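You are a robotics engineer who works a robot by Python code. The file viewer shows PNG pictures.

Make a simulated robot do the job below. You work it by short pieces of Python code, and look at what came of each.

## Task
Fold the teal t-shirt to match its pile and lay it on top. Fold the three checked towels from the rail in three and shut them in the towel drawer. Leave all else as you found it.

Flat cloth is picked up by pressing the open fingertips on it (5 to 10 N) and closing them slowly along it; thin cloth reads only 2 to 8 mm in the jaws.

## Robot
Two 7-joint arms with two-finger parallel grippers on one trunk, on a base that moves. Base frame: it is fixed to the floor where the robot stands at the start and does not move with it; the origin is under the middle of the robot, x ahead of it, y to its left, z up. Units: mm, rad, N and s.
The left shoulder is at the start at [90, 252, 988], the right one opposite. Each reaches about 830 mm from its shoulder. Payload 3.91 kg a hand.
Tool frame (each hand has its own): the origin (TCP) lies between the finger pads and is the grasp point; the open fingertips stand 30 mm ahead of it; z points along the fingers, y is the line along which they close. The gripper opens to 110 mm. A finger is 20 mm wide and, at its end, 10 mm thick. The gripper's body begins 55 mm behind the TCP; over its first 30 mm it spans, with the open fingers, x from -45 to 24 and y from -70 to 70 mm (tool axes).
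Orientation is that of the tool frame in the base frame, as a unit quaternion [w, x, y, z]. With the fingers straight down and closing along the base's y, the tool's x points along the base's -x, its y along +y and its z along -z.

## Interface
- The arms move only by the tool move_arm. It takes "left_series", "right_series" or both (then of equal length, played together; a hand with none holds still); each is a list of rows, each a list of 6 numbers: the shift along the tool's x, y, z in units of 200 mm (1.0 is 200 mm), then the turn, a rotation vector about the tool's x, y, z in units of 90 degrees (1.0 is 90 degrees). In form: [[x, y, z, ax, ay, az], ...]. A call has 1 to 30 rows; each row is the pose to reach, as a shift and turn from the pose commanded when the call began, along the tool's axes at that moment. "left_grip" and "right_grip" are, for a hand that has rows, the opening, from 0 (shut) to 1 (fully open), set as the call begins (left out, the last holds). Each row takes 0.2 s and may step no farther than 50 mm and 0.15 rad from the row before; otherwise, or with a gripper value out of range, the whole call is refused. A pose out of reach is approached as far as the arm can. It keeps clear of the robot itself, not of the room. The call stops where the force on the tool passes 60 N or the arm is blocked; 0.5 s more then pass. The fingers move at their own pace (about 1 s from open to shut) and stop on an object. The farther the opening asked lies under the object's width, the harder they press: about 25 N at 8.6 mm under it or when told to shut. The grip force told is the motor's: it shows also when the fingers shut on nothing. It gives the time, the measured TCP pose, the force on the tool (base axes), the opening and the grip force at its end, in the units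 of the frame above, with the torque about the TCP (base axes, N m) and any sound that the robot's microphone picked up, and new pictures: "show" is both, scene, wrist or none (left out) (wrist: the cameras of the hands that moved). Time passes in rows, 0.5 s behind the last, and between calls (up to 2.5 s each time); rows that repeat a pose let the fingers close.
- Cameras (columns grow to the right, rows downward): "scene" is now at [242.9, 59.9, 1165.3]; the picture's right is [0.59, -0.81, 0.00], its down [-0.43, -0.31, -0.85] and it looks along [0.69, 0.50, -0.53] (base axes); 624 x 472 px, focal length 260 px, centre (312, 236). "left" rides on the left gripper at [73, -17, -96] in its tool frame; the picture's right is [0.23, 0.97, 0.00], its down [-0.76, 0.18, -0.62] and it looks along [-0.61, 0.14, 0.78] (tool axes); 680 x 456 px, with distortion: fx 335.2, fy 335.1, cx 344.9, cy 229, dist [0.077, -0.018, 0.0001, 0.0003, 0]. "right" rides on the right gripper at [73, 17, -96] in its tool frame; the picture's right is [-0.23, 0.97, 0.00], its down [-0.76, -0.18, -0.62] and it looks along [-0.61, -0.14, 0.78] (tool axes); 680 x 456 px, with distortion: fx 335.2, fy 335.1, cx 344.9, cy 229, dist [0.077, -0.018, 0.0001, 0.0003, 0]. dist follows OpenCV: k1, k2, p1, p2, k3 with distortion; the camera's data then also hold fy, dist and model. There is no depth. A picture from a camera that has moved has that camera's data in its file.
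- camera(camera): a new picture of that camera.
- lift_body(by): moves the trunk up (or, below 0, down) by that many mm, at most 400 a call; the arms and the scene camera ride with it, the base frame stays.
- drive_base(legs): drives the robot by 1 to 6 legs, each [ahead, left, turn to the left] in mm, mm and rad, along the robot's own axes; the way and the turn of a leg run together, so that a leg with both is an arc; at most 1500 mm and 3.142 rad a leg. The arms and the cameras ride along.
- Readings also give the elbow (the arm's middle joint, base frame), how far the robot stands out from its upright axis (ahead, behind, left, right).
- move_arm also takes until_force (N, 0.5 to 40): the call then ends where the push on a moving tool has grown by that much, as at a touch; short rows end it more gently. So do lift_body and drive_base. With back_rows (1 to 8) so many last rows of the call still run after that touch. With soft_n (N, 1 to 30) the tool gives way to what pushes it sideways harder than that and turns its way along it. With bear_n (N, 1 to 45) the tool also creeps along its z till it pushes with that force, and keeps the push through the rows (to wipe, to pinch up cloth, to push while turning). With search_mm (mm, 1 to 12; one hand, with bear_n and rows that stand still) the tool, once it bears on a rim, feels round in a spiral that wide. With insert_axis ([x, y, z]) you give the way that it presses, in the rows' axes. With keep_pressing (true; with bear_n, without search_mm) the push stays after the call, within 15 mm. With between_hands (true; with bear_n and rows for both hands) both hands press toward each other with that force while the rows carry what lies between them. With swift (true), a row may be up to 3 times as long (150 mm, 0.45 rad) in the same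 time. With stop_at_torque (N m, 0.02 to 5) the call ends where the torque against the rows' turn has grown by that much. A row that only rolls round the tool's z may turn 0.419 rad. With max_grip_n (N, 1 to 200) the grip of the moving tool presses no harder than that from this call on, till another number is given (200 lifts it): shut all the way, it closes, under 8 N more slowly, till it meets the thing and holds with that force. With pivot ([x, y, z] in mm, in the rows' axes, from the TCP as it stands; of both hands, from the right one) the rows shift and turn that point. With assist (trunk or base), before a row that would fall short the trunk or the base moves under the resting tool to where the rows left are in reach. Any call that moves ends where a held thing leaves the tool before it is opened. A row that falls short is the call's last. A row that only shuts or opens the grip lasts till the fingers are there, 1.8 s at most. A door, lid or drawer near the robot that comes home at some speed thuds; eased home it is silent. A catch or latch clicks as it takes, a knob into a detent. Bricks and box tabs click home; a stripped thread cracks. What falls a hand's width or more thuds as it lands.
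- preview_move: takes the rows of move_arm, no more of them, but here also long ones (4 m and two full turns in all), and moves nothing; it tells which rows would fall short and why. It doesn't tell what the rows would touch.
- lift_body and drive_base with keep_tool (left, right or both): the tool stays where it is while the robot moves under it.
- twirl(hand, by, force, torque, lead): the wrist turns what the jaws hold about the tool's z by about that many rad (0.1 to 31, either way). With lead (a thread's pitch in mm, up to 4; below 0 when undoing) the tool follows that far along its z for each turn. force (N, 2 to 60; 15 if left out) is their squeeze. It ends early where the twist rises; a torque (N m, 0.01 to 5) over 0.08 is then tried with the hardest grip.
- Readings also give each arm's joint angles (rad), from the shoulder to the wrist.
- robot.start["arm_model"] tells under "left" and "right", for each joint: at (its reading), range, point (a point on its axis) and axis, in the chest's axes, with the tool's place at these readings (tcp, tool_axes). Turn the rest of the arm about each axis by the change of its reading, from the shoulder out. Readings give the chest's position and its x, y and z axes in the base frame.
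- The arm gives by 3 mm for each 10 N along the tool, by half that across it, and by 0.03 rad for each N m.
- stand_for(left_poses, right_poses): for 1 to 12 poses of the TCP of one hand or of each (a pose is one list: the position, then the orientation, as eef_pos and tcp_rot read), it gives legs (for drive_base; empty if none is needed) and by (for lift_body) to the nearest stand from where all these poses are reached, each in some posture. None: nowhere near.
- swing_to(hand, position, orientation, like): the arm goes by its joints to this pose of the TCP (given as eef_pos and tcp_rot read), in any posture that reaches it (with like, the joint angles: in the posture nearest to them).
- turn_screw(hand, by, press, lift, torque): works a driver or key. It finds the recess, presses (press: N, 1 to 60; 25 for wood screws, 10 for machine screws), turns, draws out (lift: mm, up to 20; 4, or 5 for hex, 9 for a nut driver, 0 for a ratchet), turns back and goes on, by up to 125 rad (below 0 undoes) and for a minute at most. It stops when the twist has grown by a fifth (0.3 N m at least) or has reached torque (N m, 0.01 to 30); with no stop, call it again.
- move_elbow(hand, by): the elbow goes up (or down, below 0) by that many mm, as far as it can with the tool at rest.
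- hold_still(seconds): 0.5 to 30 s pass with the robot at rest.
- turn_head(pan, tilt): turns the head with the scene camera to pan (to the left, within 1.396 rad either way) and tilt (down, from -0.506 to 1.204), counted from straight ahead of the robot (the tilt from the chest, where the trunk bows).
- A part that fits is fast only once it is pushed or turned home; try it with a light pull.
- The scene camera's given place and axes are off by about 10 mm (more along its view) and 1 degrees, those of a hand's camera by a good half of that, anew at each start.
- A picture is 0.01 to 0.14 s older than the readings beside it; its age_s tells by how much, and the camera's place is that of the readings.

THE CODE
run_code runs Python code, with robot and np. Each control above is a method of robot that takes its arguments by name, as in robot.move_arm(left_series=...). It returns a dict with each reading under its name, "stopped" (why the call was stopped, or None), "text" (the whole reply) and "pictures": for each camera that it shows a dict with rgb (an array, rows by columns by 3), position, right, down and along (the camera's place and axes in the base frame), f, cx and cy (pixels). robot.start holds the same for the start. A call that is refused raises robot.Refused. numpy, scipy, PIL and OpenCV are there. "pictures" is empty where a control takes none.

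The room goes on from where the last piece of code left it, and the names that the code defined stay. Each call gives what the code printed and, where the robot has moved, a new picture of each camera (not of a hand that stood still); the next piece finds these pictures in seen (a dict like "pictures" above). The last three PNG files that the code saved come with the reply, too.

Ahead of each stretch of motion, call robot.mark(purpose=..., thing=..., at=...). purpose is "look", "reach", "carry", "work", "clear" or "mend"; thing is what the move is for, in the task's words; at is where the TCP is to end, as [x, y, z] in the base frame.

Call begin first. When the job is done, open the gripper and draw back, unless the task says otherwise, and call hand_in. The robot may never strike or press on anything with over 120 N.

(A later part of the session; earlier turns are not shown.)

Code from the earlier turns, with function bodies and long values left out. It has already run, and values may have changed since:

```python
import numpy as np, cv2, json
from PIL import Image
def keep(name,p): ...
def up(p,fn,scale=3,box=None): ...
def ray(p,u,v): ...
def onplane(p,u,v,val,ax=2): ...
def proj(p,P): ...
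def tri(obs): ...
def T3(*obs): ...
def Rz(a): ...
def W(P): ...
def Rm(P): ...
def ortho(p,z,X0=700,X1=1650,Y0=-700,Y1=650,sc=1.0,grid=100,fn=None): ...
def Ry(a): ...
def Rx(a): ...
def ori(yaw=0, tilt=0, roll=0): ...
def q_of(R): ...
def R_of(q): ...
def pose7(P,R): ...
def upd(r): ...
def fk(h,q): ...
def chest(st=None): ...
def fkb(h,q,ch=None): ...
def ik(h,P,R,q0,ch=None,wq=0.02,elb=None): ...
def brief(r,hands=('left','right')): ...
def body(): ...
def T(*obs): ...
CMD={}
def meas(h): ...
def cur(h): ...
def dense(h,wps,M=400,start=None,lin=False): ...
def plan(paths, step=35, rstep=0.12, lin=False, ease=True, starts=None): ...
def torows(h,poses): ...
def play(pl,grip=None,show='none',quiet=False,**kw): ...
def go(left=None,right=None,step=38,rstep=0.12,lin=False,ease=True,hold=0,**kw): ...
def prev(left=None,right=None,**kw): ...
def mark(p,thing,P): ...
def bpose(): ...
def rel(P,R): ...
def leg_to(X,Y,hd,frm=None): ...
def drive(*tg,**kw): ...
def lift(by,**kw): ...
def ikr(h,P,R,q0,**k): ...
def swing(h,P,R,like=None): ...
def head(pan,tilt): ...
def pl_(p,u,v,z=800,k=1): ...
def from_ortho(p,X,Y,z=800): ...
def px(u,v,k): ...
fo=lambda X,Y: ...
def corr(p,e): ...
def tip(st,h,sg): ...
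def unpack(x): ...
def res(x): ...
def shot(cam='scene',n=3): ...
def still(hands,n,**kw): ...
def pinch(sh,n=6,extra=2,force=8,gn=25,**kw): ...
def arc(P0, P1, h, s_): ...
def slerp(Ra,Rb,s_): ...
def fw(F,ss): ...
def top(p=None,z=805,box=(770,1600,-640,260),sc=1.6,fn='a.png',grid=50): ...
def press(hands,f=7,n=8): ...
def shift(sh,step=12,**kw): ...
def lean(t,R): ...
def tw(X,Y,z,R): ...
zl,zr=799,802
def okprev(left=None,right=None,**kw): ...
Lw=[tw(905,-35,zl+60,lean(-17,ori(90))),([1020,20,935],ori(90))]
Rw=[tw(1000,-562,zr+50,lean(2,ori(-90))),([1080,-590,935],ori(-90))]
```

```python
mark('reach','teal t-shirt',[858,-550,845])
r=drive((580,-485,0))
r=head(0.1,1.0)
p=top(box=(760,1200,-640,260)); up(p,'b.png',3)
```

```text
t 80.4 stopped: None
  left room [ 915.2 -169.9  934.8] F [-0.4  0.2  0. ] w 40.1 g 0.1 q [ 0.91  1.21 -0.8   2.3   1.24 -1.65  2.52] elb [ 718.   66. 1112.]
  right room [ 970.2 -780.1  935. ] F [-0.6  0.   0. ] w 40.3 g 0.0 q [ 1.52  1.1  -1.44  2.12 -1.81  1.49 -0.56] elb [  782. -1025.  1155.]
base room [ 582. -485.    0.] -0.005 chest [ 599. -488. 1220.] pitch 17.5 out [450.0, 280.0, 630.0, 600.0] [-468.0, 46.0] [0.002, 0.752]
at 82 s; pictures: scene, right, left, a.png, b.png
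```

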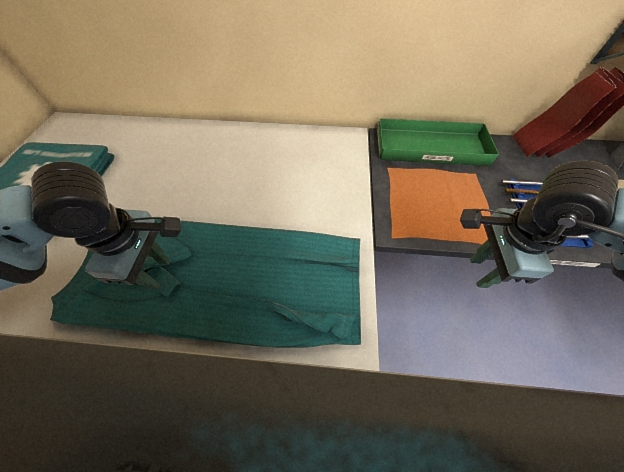

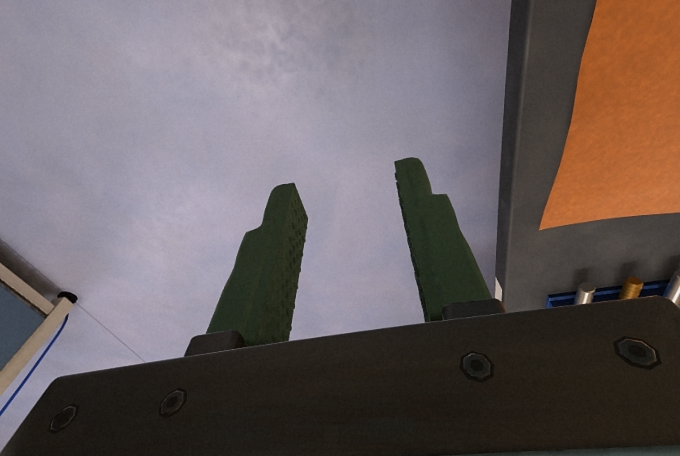

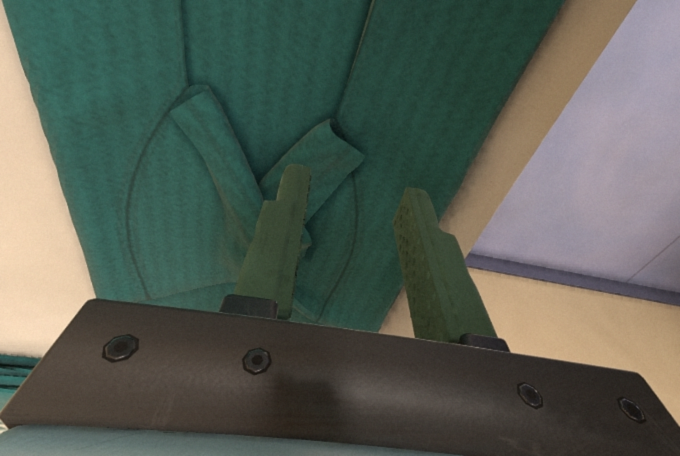

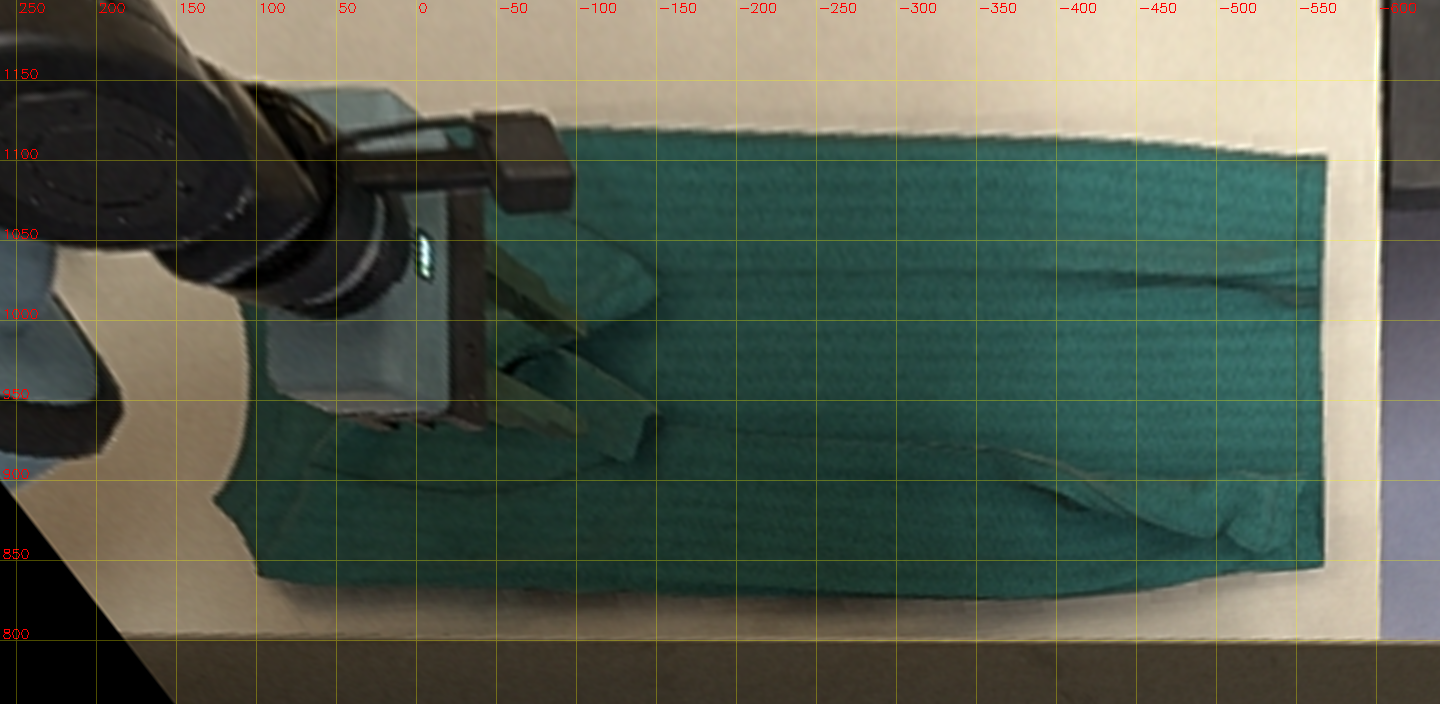

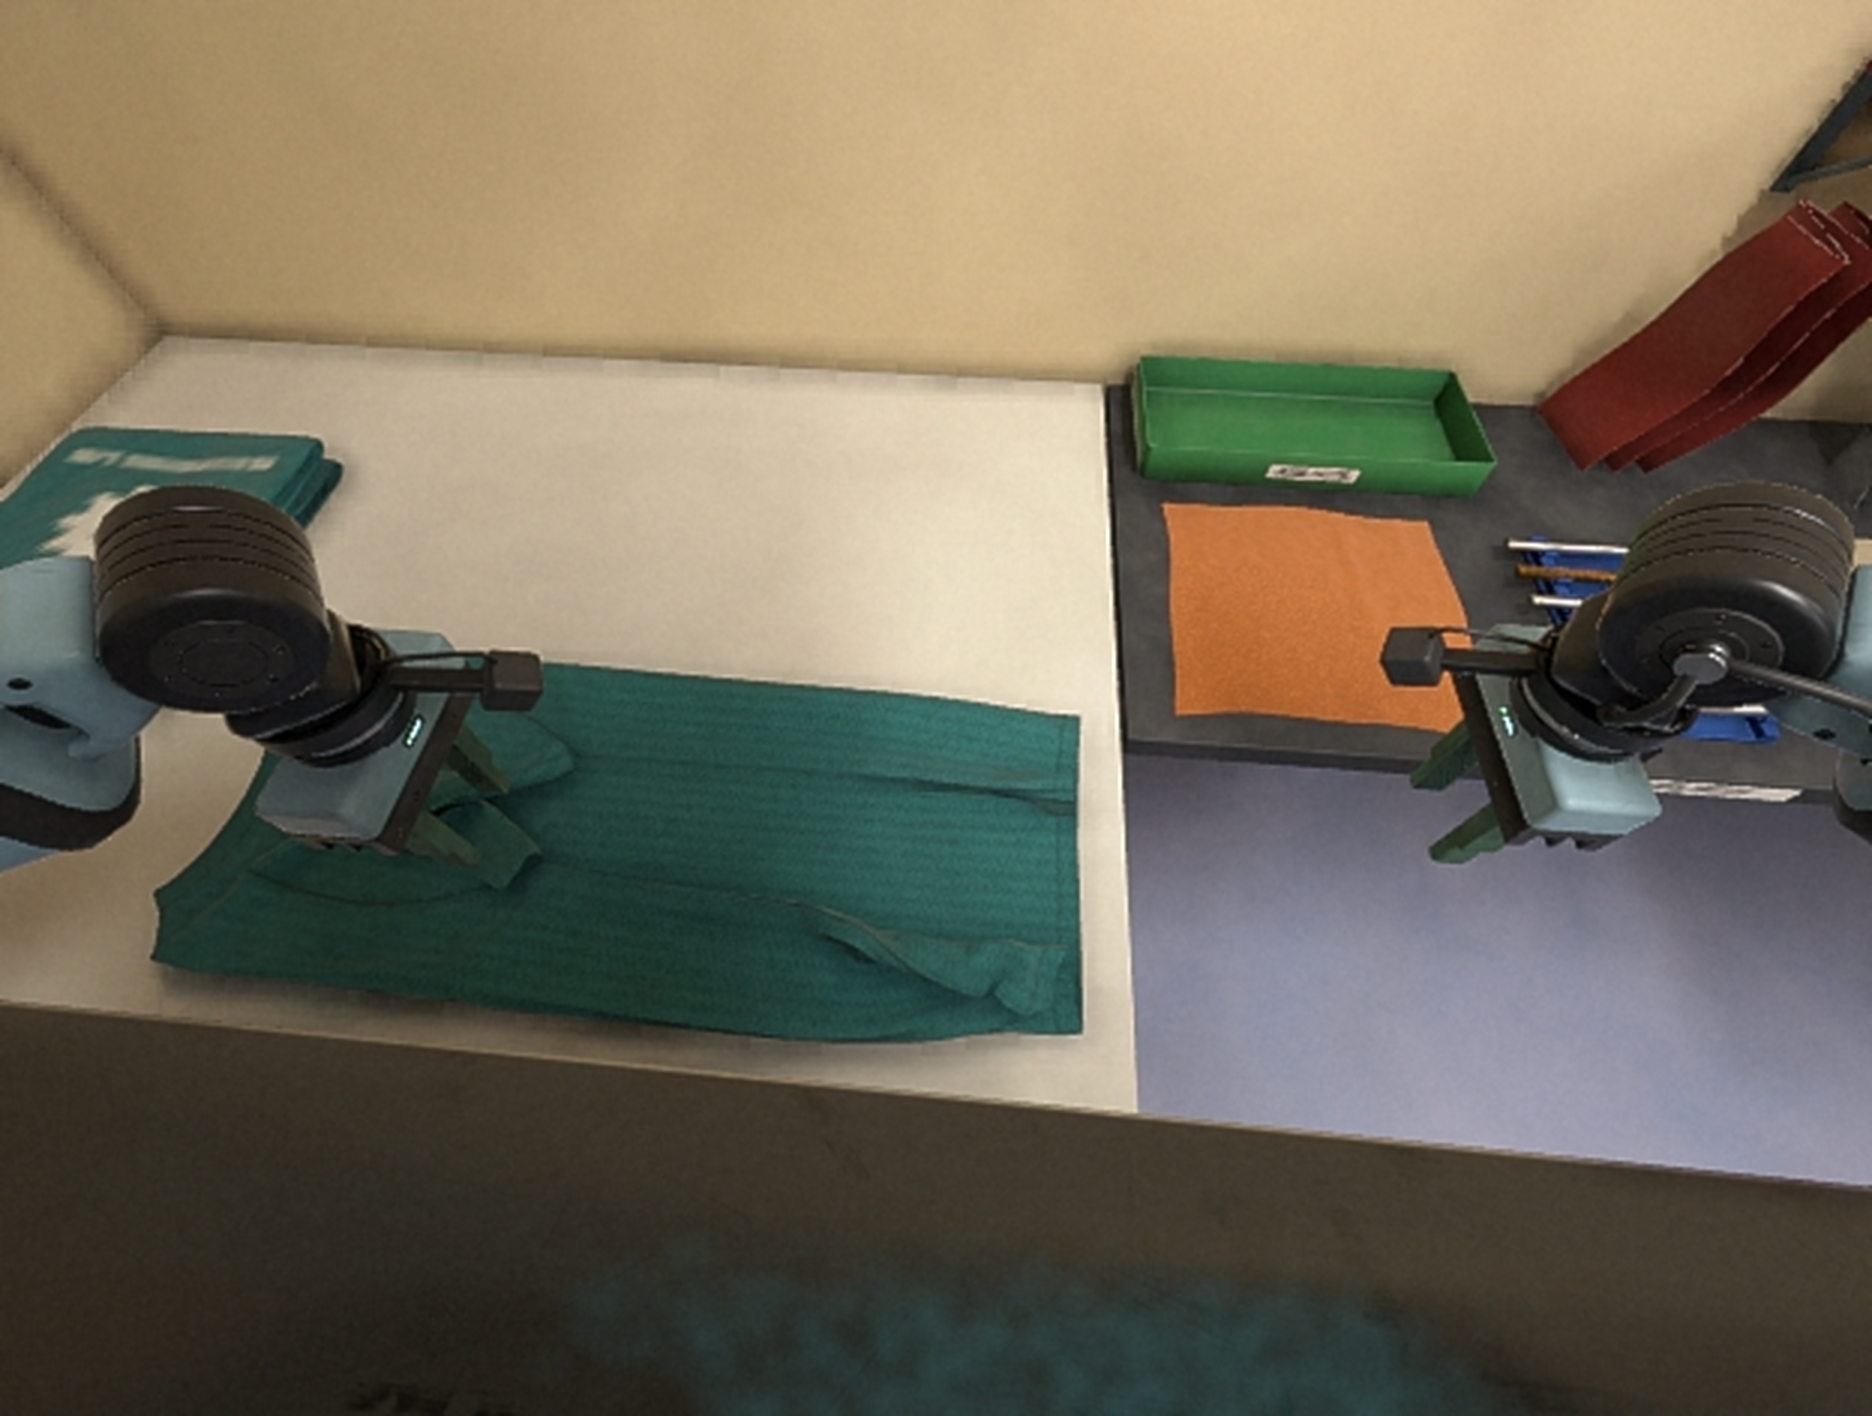

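```python
Lw=[([880,-380,935],ori(40)),([868,-520,895],ori(5)),([868,-536,855],ori(0))]
Rw=[([1060,-650,935],ori(-40)),([1080,-548,895],ori(-5)),([1080,-536,850],ori(0))]
okprev(left=Lw,right=Rw)
L2=[([868,-490,930],ori()),([868,-440,1008],ori()),([868,-370,860],ori())]; R2=[([1080,-490,930],ori()),([1080,-440,1008],ori()),([1080,-370,860],ori())]
prev(left=Lw+L2,right=Rw+R2)
mark('reach','teal t-shirt',[868,-536,838])
r=go(left=Lw,right=Rw,grip=44)
a=ortho(shot('left'),805,800,970,-620,-450,sc=4,grid=20); b=ortho(shot('right'),805,1000,1170,-620,-450,sc=4,grid=20)
Image.fromarray(np.hstack([a,b])).save('a.png')
```

```text
27 rows: every row is in reach
t 85.3 stopped: None
  left room [ 867.5 -536.4  854.1] F [-0.1  0.   0.1] w 44.2 g 0.1 q [ 1.38  0.11 -1.66  1.89  1.06 -1.6   1.8 ] elb [ 912. -231. 1052.]
  right room [1080.  -536.3  850.5] F [-0.9  0.2 -0.1] w 44.3 g 0.0 q [ 1.54  0.25 -1.6   1.35 -1.87  1.39 -2.01] elb [ 926. -797. 1104.]
  ! left joints allow a turn about the tool's z of: [4.887, -1.571]
  ! right joints allow a turn about the tool's z of: [5.411, -0.873]
at 85 s; pictures: scene, right, left, a.png
```

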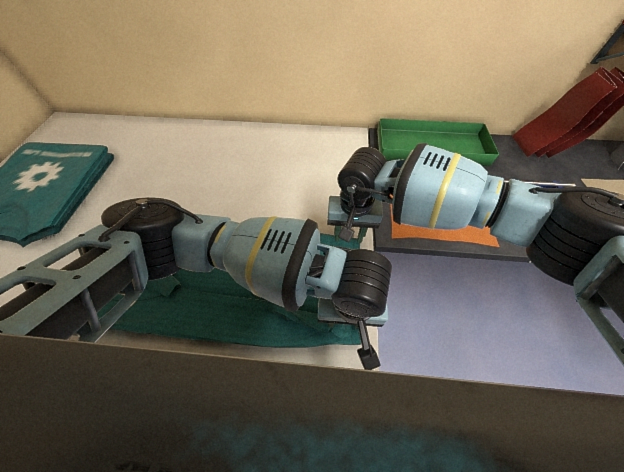

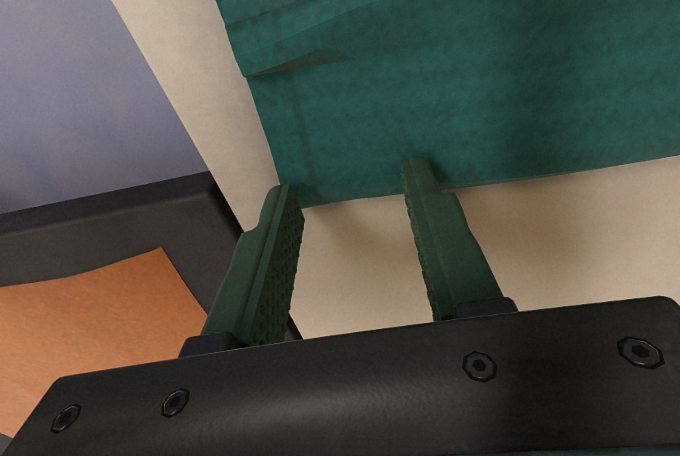

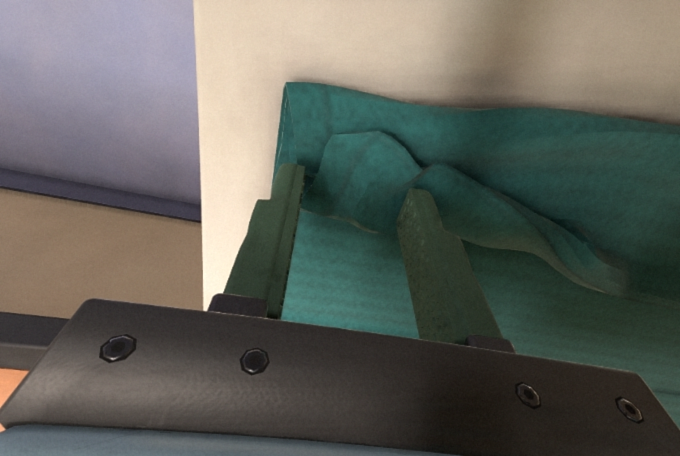

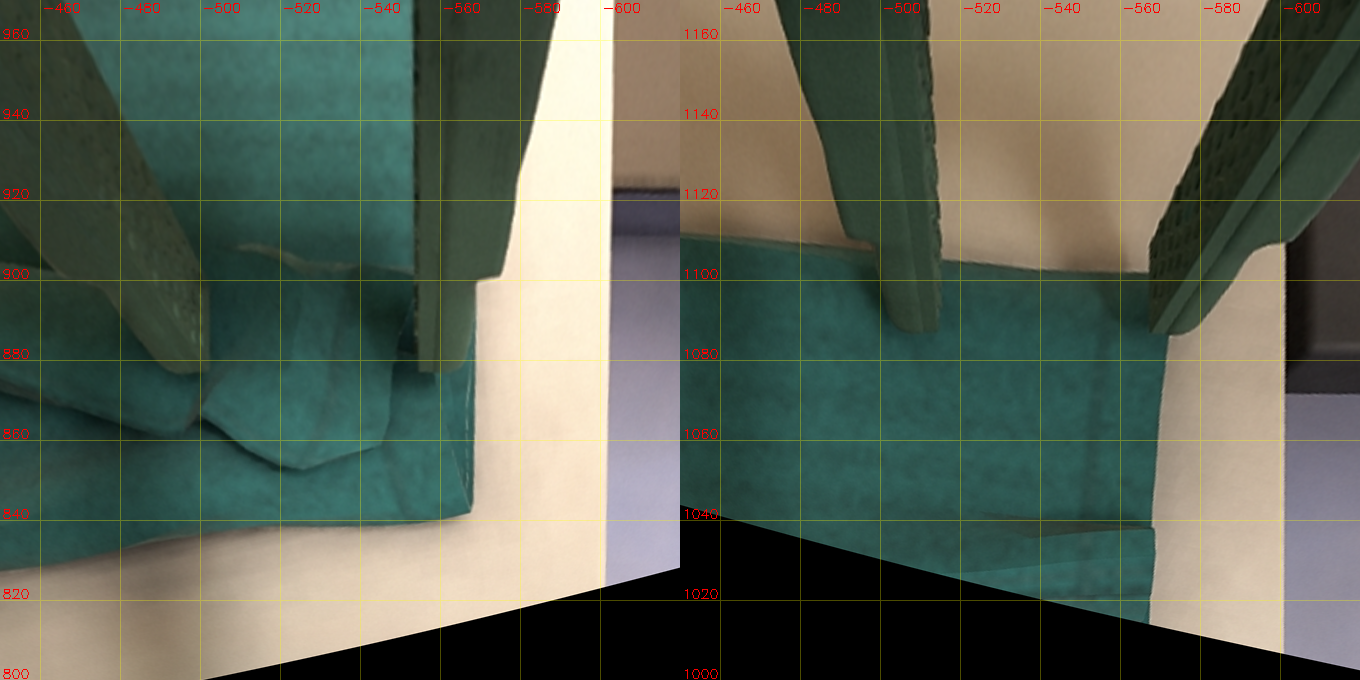

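```python
r=go(left=[([854,-537,841],None)],right=[([1083,-538,841],None)],step=10,quiet=True)
r=press(('left','right'),8,8)
mark('work','teal t-shirt',[854,-520,833])
r=pinch({'left':[0,17],'right':[0,17]},n=4,extra=3,gn=200)
```

```text
t 88.0 stopped: None
  left room [ 853.7 -537.4  836.6] F [1.1 0.7 7.9] w 44.2 g 0.3 q [ 1.34  0.1  -1.69  1.88  1.01 -1.58  1.82] elb [ 905. -234. 1040.]
  right room [1082.8 -537.7  833.3] F [-0.6 -1.3  7.6] w 44.4 g 0.0 q [ 1.52  0.24 -1.61  1.31 -1.88  1.36 -2.03] elb [ 924. -792. 1096.]
  ! left joints allow a turn about the tool's z of: [5.061, -1.571]
  ! right joints allow a turn about the tool's z of: [5.411, -0.873]
t 89.7 stopped: None
  left room [ 853.2 -520.7  836.3] F [-1.  -0.5 10. ] w 4.0 g 24.9 q [ 1.34  0.16 -1.7   1.94  1.   -1.58  1.81] elb [ 904. -216. 1040.]
  right room [1083.1 -520.9  834. ] F [-1.4 -1.1  7.8] w 7.2 g 18.1 q [ 1.52  0.19 -1.62  1.27 -1.88  1.36 -2.03] elb [ 925. -776. 1096.]
  ! left joints allow a turn about the tool's z of: [5.061, -1.571]
  ! right joints allow a turn about the tool's z of: [5.411, -0.873]
at 90 s; pictures: scene, right, left
```

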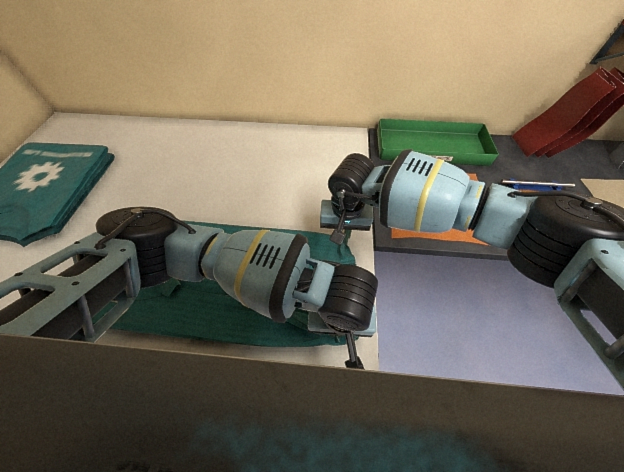

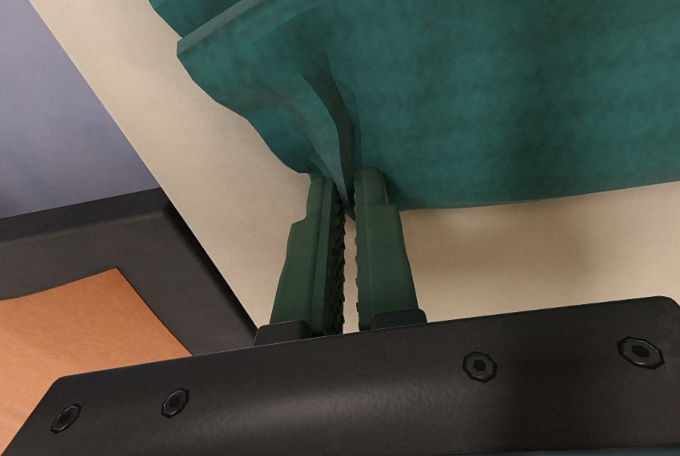

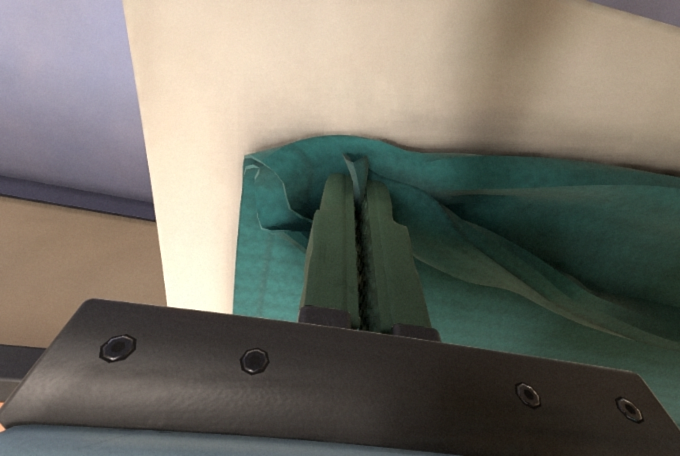

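```python
mark('mend','teal t-shirt',[850,-540,875])
P=meas('left')[0]; CMD['left']=(P,ori())
r=play({'left':[(P+[0,-5*i,1],ori()) for i in (1,2,3,4,4)]},grip=46,quiet=True)
r=go(left=[([848,-540,880],None)],step=20)
pl_pic=shot('left'); up(pl_pic,'a.png',3,(150,30,600,300))
ortho(pl_pic,805,800,1000,-620,-380,sc=4,grid=20,fn='b.png');
```

```text
t 91.9 stopped: None
  left room [ 847.9 -538.7  876.9] F [-0.2  0.2  0.4] w 46.3 g 0.0 q [ 1.37  0.1  -1.62  1.96  1.07 -1.67  1.86] elb [ 912. -237. 1051.]
  ! left joints allow a turn about the tool's z of: [5.061, -1.396]
at 92 s; pictures: scene, left, a.png, b.png
```

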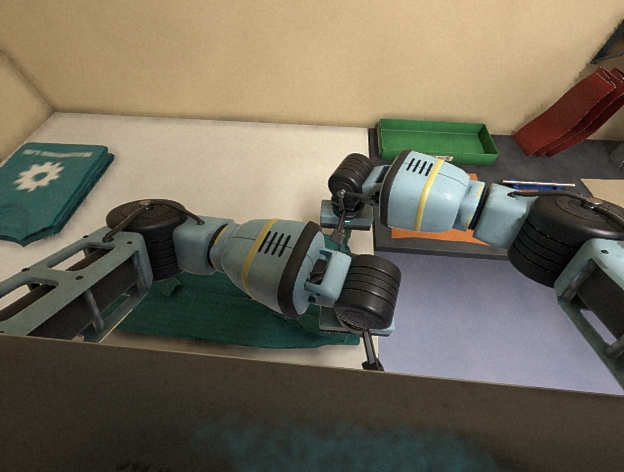

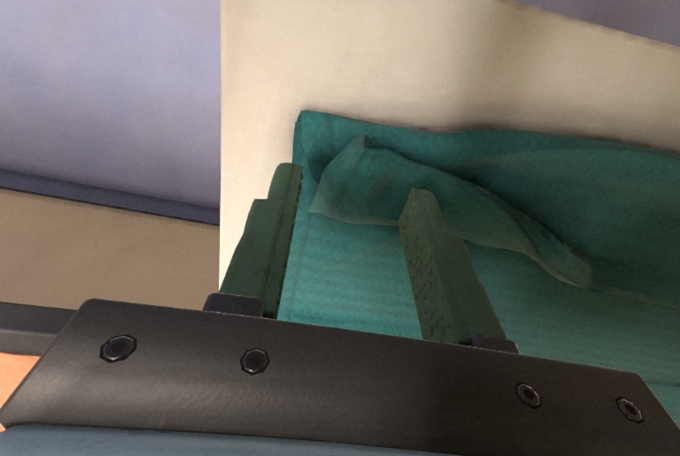

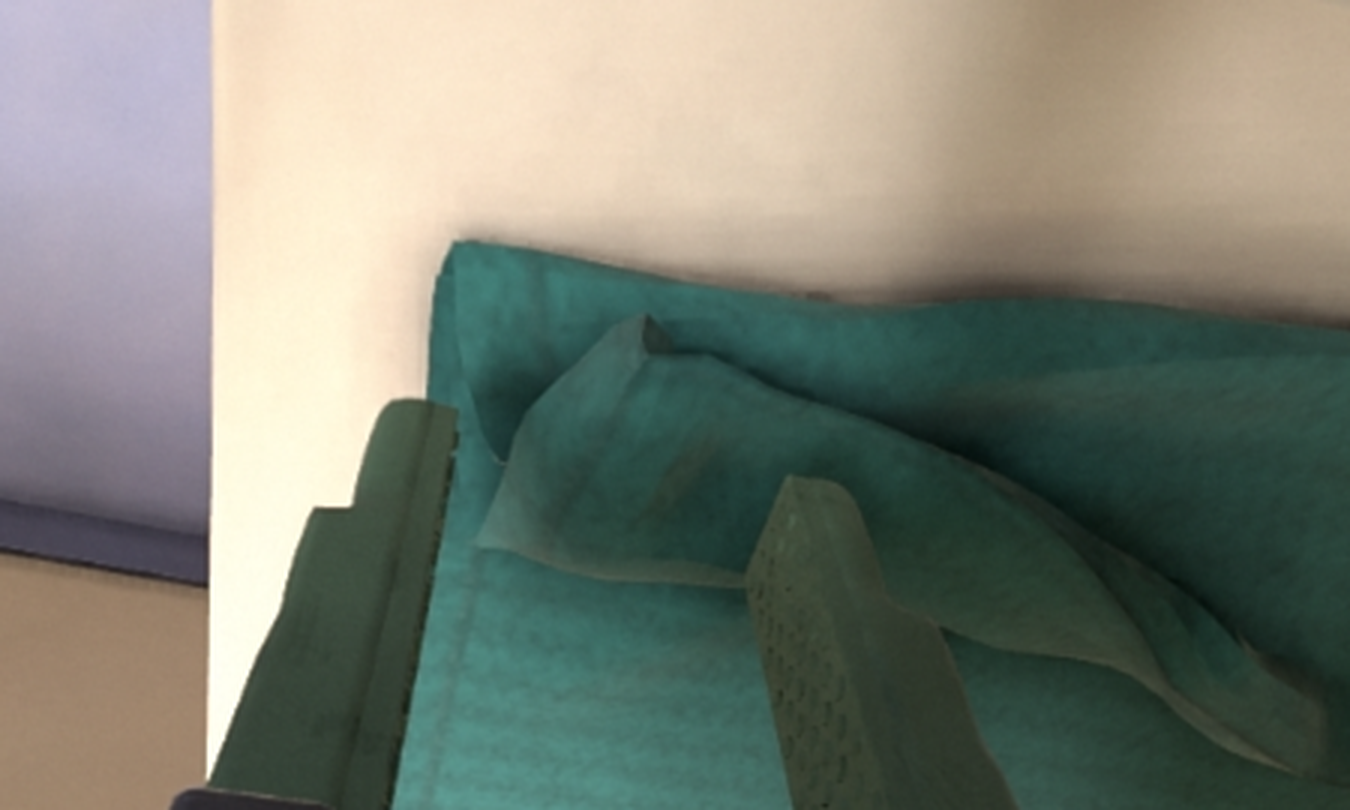

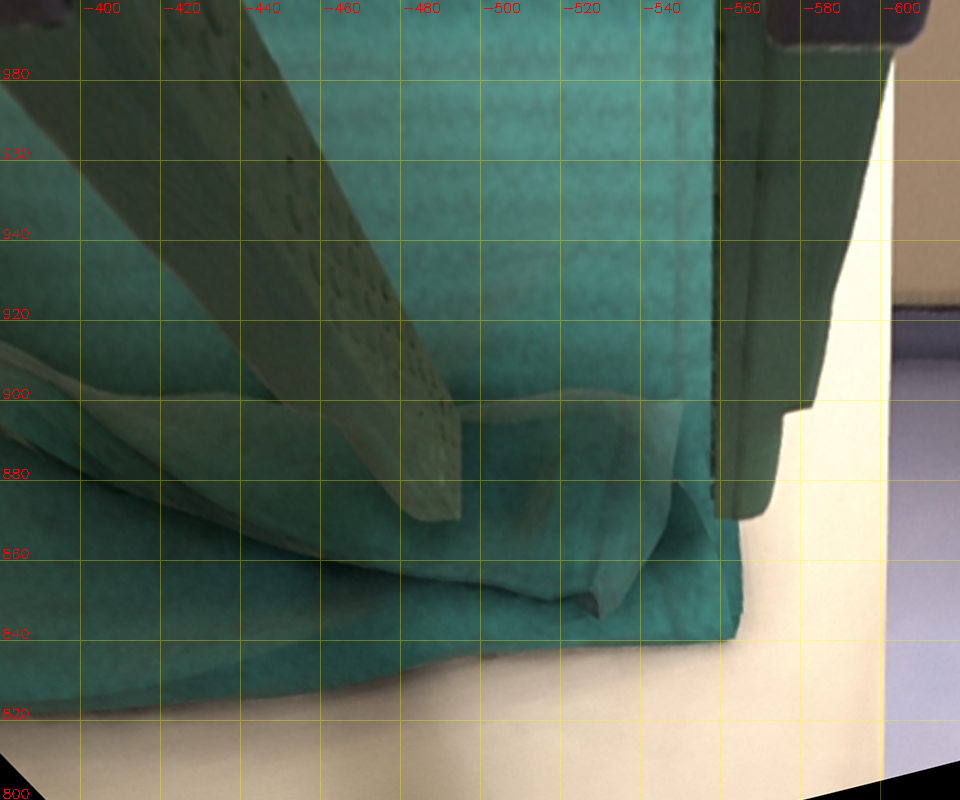

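```python
Lw=[([834,-506,852],ori()),([838,-502,839],ori()),([880,-502,839],ori()),([915,-504,840],ori()),([940,-506,842],ori())]
L2=[([935,-515,870],ori()),([870,-538,885],ori())]
okprev(left=Lw+L2,step=14)
r=go(left=Lw,step=14,quiet=True)
r=go(left=L2,step=25)
pl_pic=shot('left'); up(pl_pic,'a.png',3,(150,30,600,300))
ortho(pl_pic,805,800,1000,-620,-380,sc=4,grid=20,fn='b.png');
```

```text
t 97.2 stopped: None
  left room [ 869.9 -537.3  885.3] F [-0.3  0.2  0.4] w 46.3 g 0.0 q [ 1.42  0.11 -1.61  1.93  1.11 -1.64  1.81] elb [ 919. -232. 1066.]
  ! left joints allow a turn about the tool's z of: [4.887, -1.396]
at 97 s; pictures: scene, left, a.png, b.png
```

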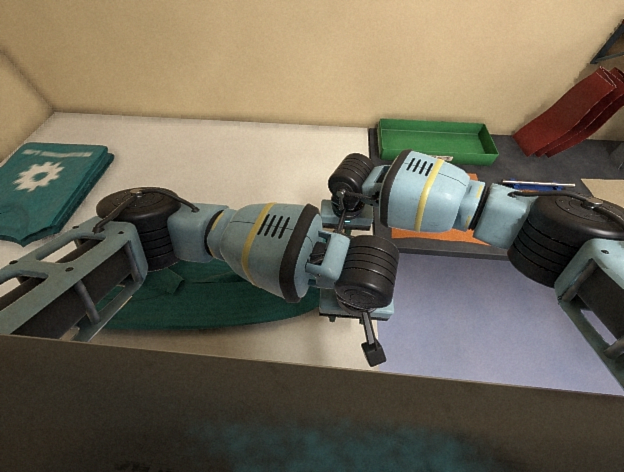

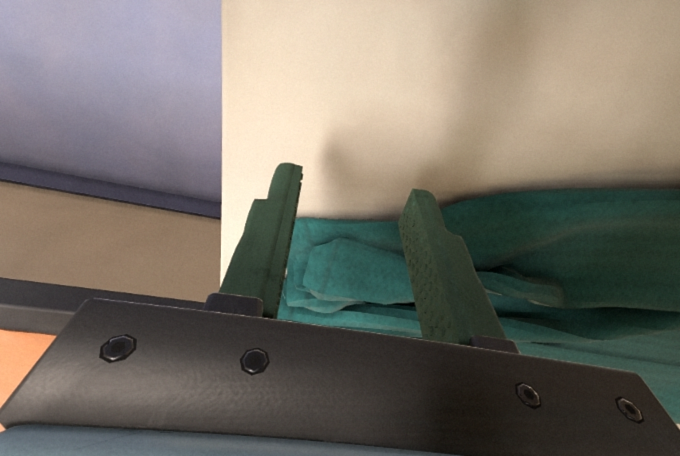

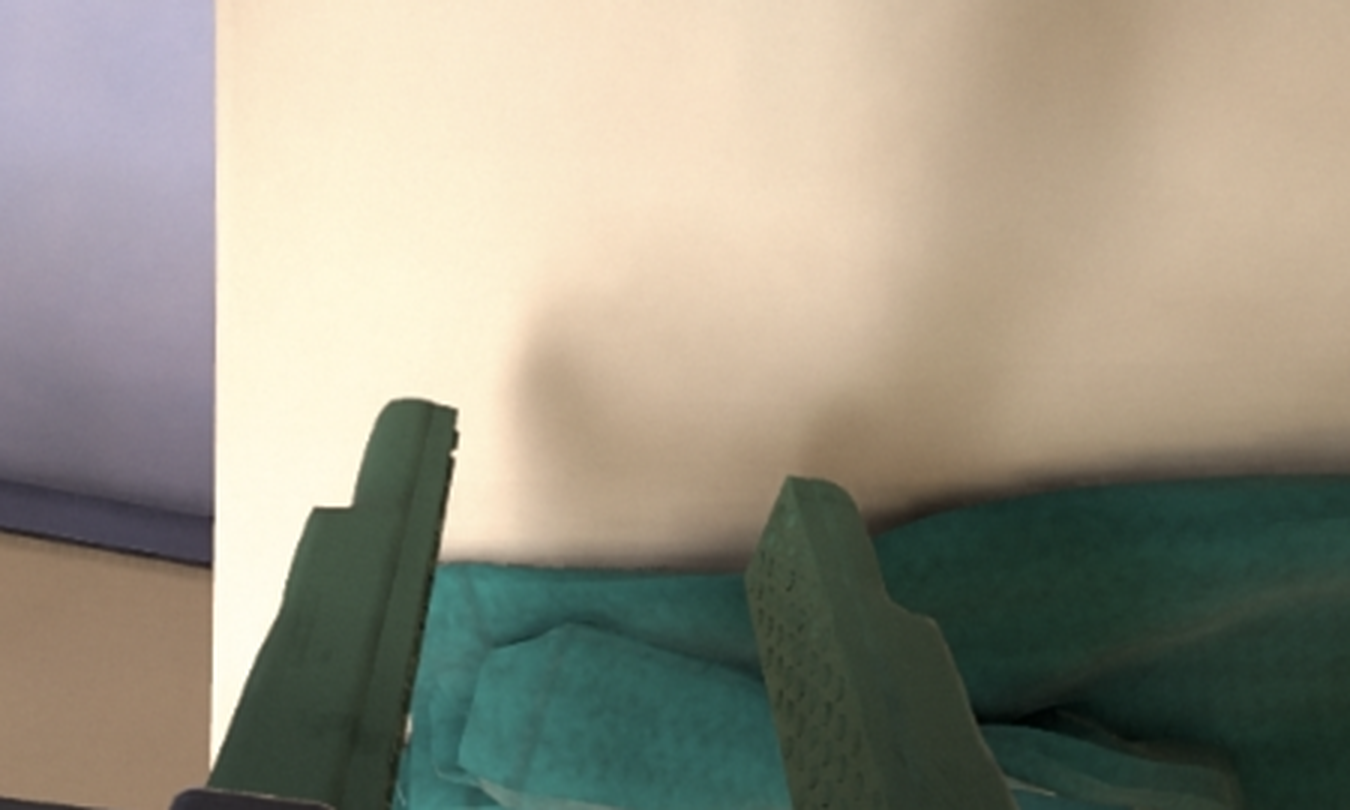

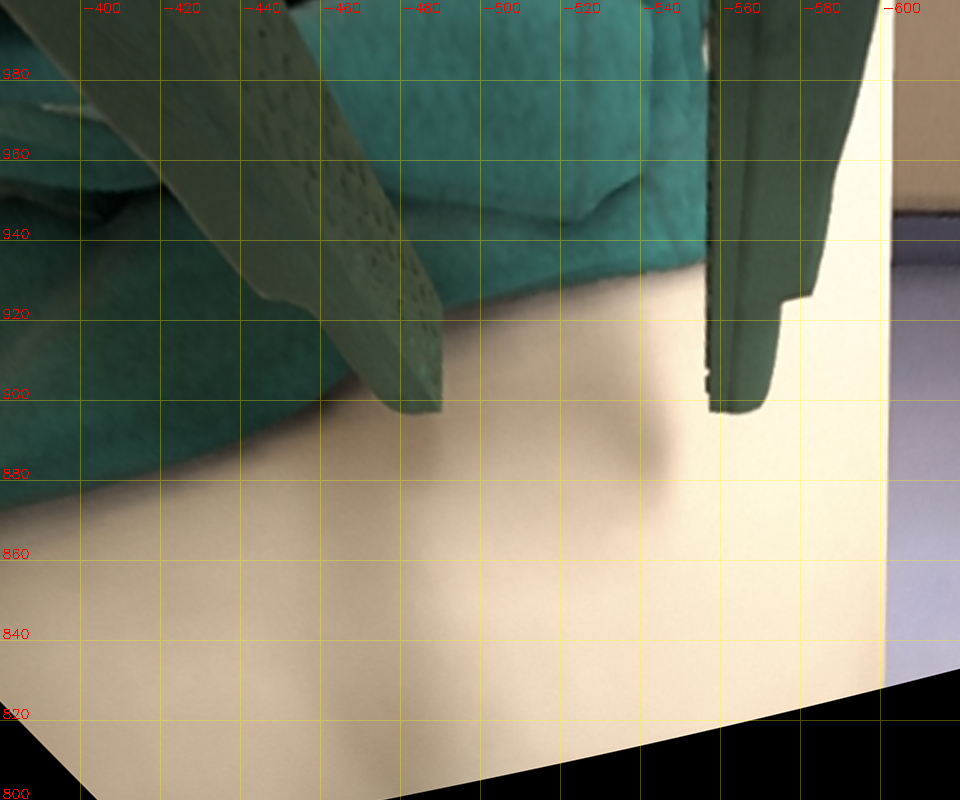

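```python
Lw=[([925,-510,870],ori()),([940,-506,850],ori()),([940,-506,839],ori())]
r=go(left=Lw,step=20)
r=go(left=[([838,-505,838],ori())],step=16)
r=go(left=[([840,-508,862],ori()),([860,-535,890],ori())],step=25)
pl_pic=shot('left'); up(pl_pic,'a.png',3,(150,30,600,300))
ortho(pl_pic,805,800,1000,-620,-380,sc=4,grid=20,fn='b.png');
```

```text
t 98.8 stopped: None
  left room [ 940.1 -505.9  839.6] F [-0.5  0.5  0.8] w 46.2 g 0.1 q [ 1.41  0.21 -1.63  1.75  1.09 -1.51  1.57] elb [ 915. -200. 1063.]
  ! left joints allow a turn about the tool's z of: [4.712, -1.92]
t 101.0 stopped: None
  left room [ 838.4 -504.8  838.3] F [0.7 0.5 2. ] w 46.2 g 0.1 q [ 1.33  0.2  -1.7   2.02  0.98 -1.59  1.85] elb [ 901. -202. 1037.]
  ! left joints allow a turn about the tool's z of: [5.236, -1.571]
t 102.2 stopped: None
  left room [ 859.5 -534.8  890.7] F [0.  0.2 0.2] w 46.3 g 0.0 q [ 1.42  0.11 -1.61  1.97  1.12 -1.67  1.84] elb [ 918. -232. 1064.]
  ! left joints allow a turn about the tool's z of: [4.887, -1.396]
at 102 s; pictures: scene, left, a.png, b.png
```

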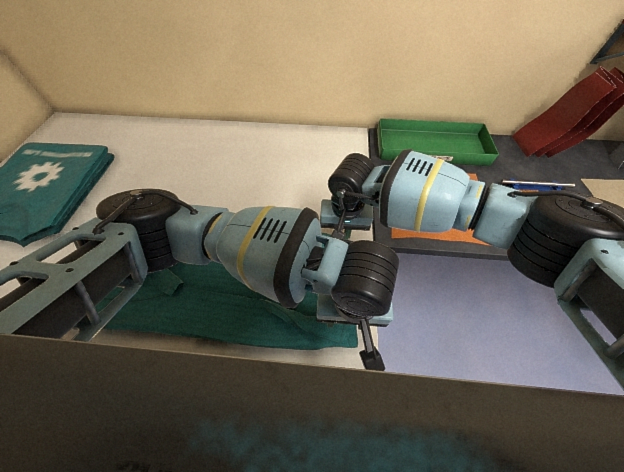

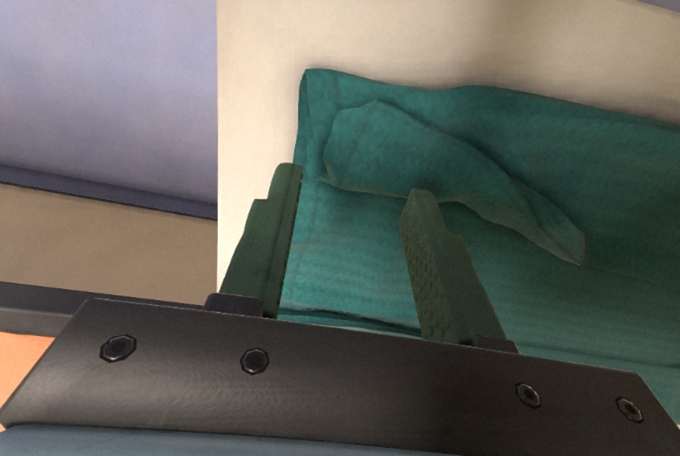

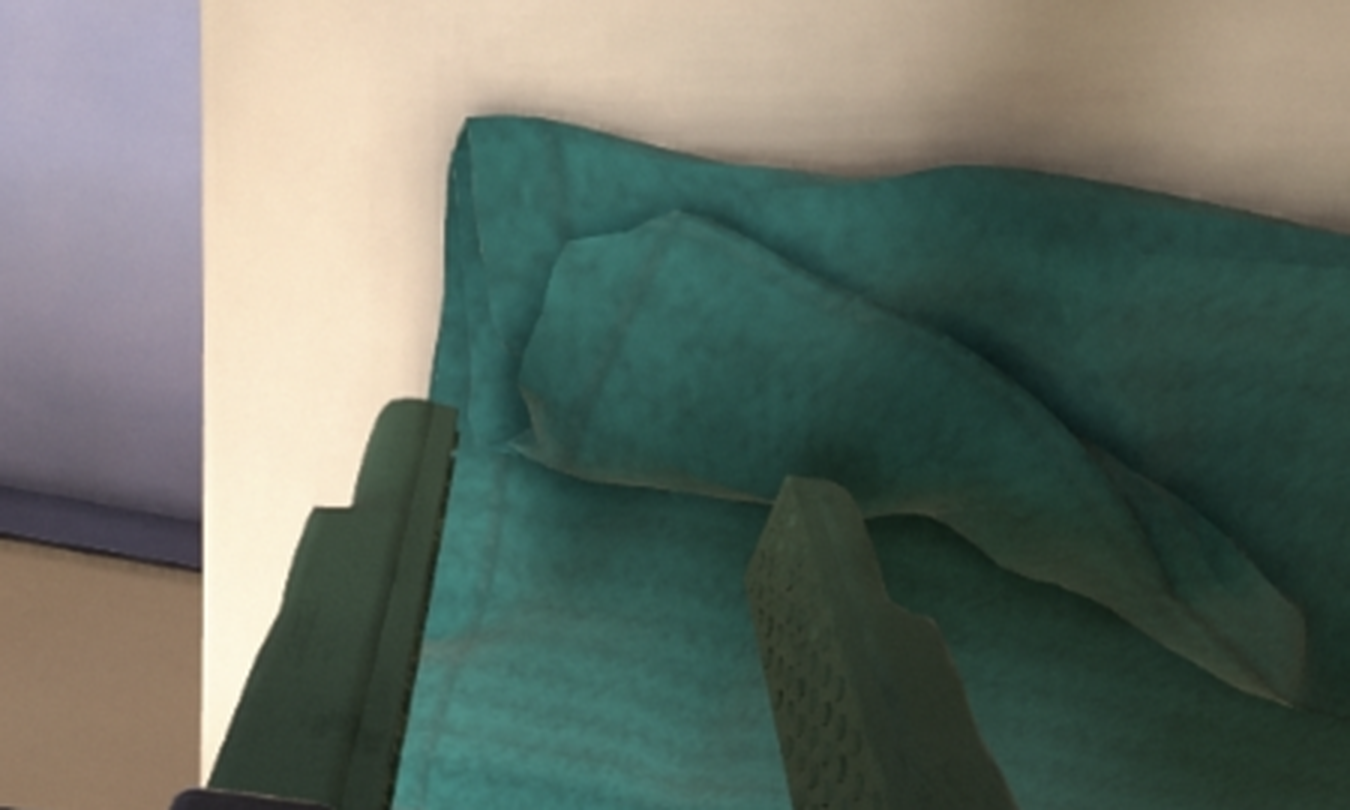

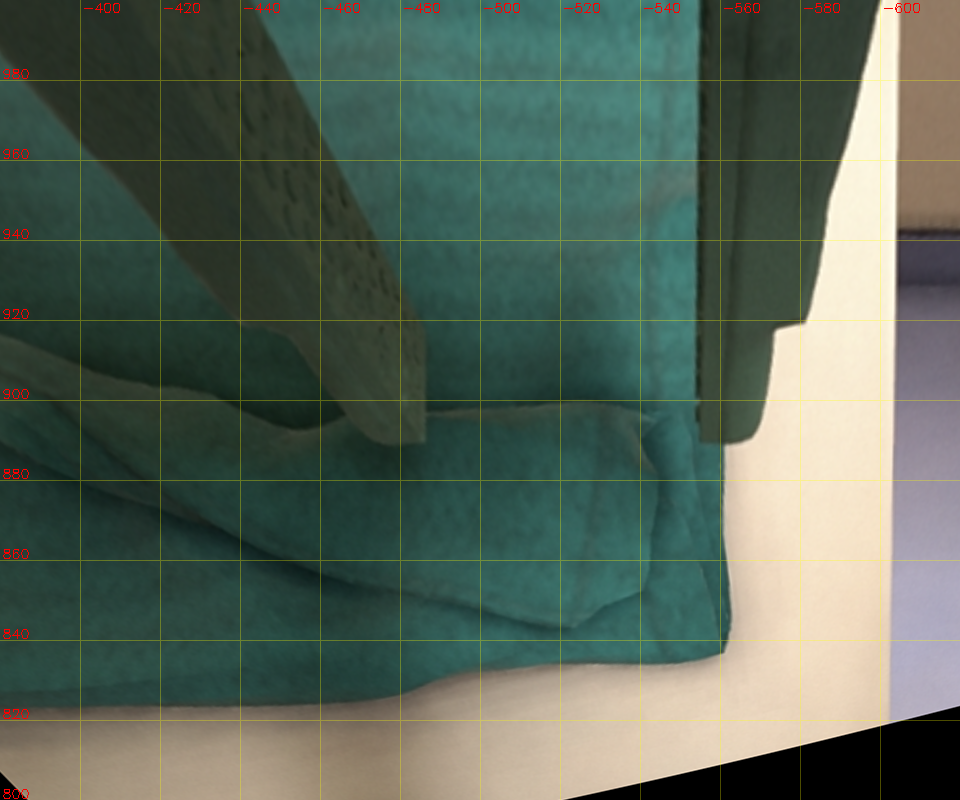

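```python
def roll(a,R): return Rx(np.radians(a))@R   # a>0: the -Y side goes down
Rl=roll(6,ori())
print((Rl@np.array([0,-28,30])).round(1),(Rl@np.array([0,28,30])).round(1))
mark('reach','teal t-shirt',[858,-530,836])
r=go(left=[tw(858,-527,828,Rl),tw(858,-527,812,Rl)],step=18,quiet=True)
r=press(('left',),10,8); print(Rm(r['left_wrist_torque']).round(2))
```

```text
[  0.  -24.7 -32.8] [  0.   31.  -26.9]
t 105.3 stopped: None
  left room [ 858.1 -529.4  837. ] F [-0.8  0.9 10.4] w 45.8 g 0.0 q [ 1.35  0.08 -1.7   1.84  1.05 -1.66  1.81] elb [ 907. -243. 1044.]
  ! left joints allow a turn about the tool's z of: [4.887, -1.396]
[-0.25  0.11 -0.02]
at 105 s; pictures: scene, left
```

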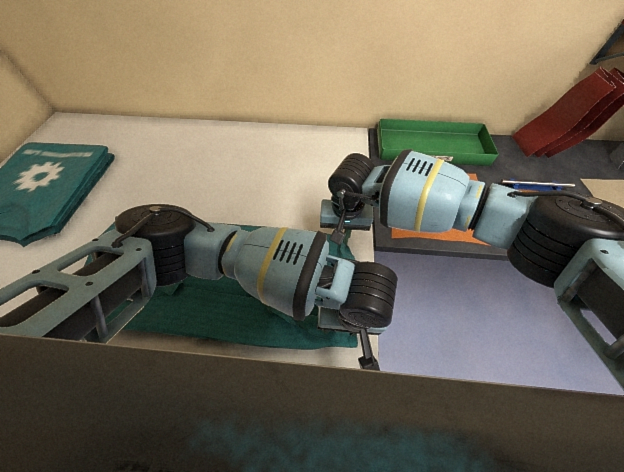

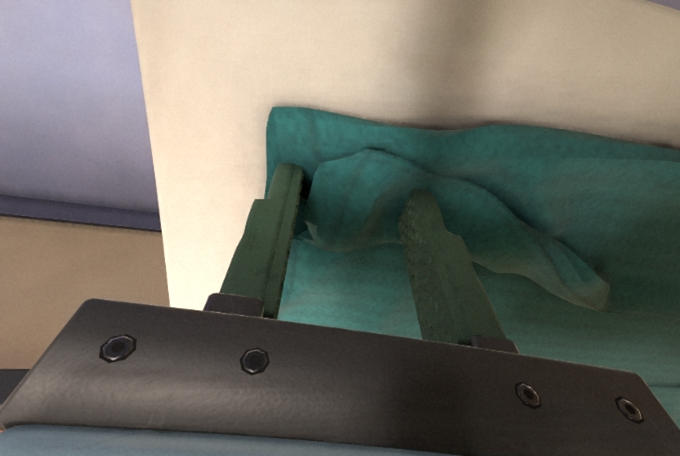

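```python
mark('work','teal t-shirt',[858,-512,836])
P=meas('left')[0]; Rl2=roll(5,ori()); CMD['left']=(P,Rl)
r=play({'left':[(P+[0,d,0],Rl2) for d in (3,6,8,8)]},grip=28,bear_n=10); print(Rm(r['left_wrist_torque']).round(2))
pa=shot('left',1)
CMD['left']=(meas('left')[0],Rl2)
r=pinch({'left':[0,8]},n=3,extra=3,force=10,gn=200)
Image.fromarray(np.hstack([pa['rgb'][60:320,180:520],shot('left',1)['rgb'][60:320,180:520]])).resize((1700,650),Image.LANCZOS).save('a.png')
```

```text
t 106.3 stopped: None
  left room [ 857.9 -522.   836.1] F [ 0.4 -1.9  8.9] w 28.8 g 1.2 q [ 1.35  0.11 -1.7   1.88  1.04 -1.64  1.81] elb [ 906. -233. 1043.]
  ! left joints allow a turn about the tool's z of: [4.887, -1.396]
[-0.23  0.03  0.03]
t 107.7 stopped: None
  left room [ 858.2 -513.9  835.3] F [-0.  -2.5  9.4] w 3.8 g 24.9 q [ 1.35  0.13 -1.7   1.9   1.04 -1.64  1.8 ] elb [ 906. -225. 1043.]
  ! left joints allow a turn about the tool's z of: [5.061, -1.571]
at 108 s; pictures: scene, left, a.png
```

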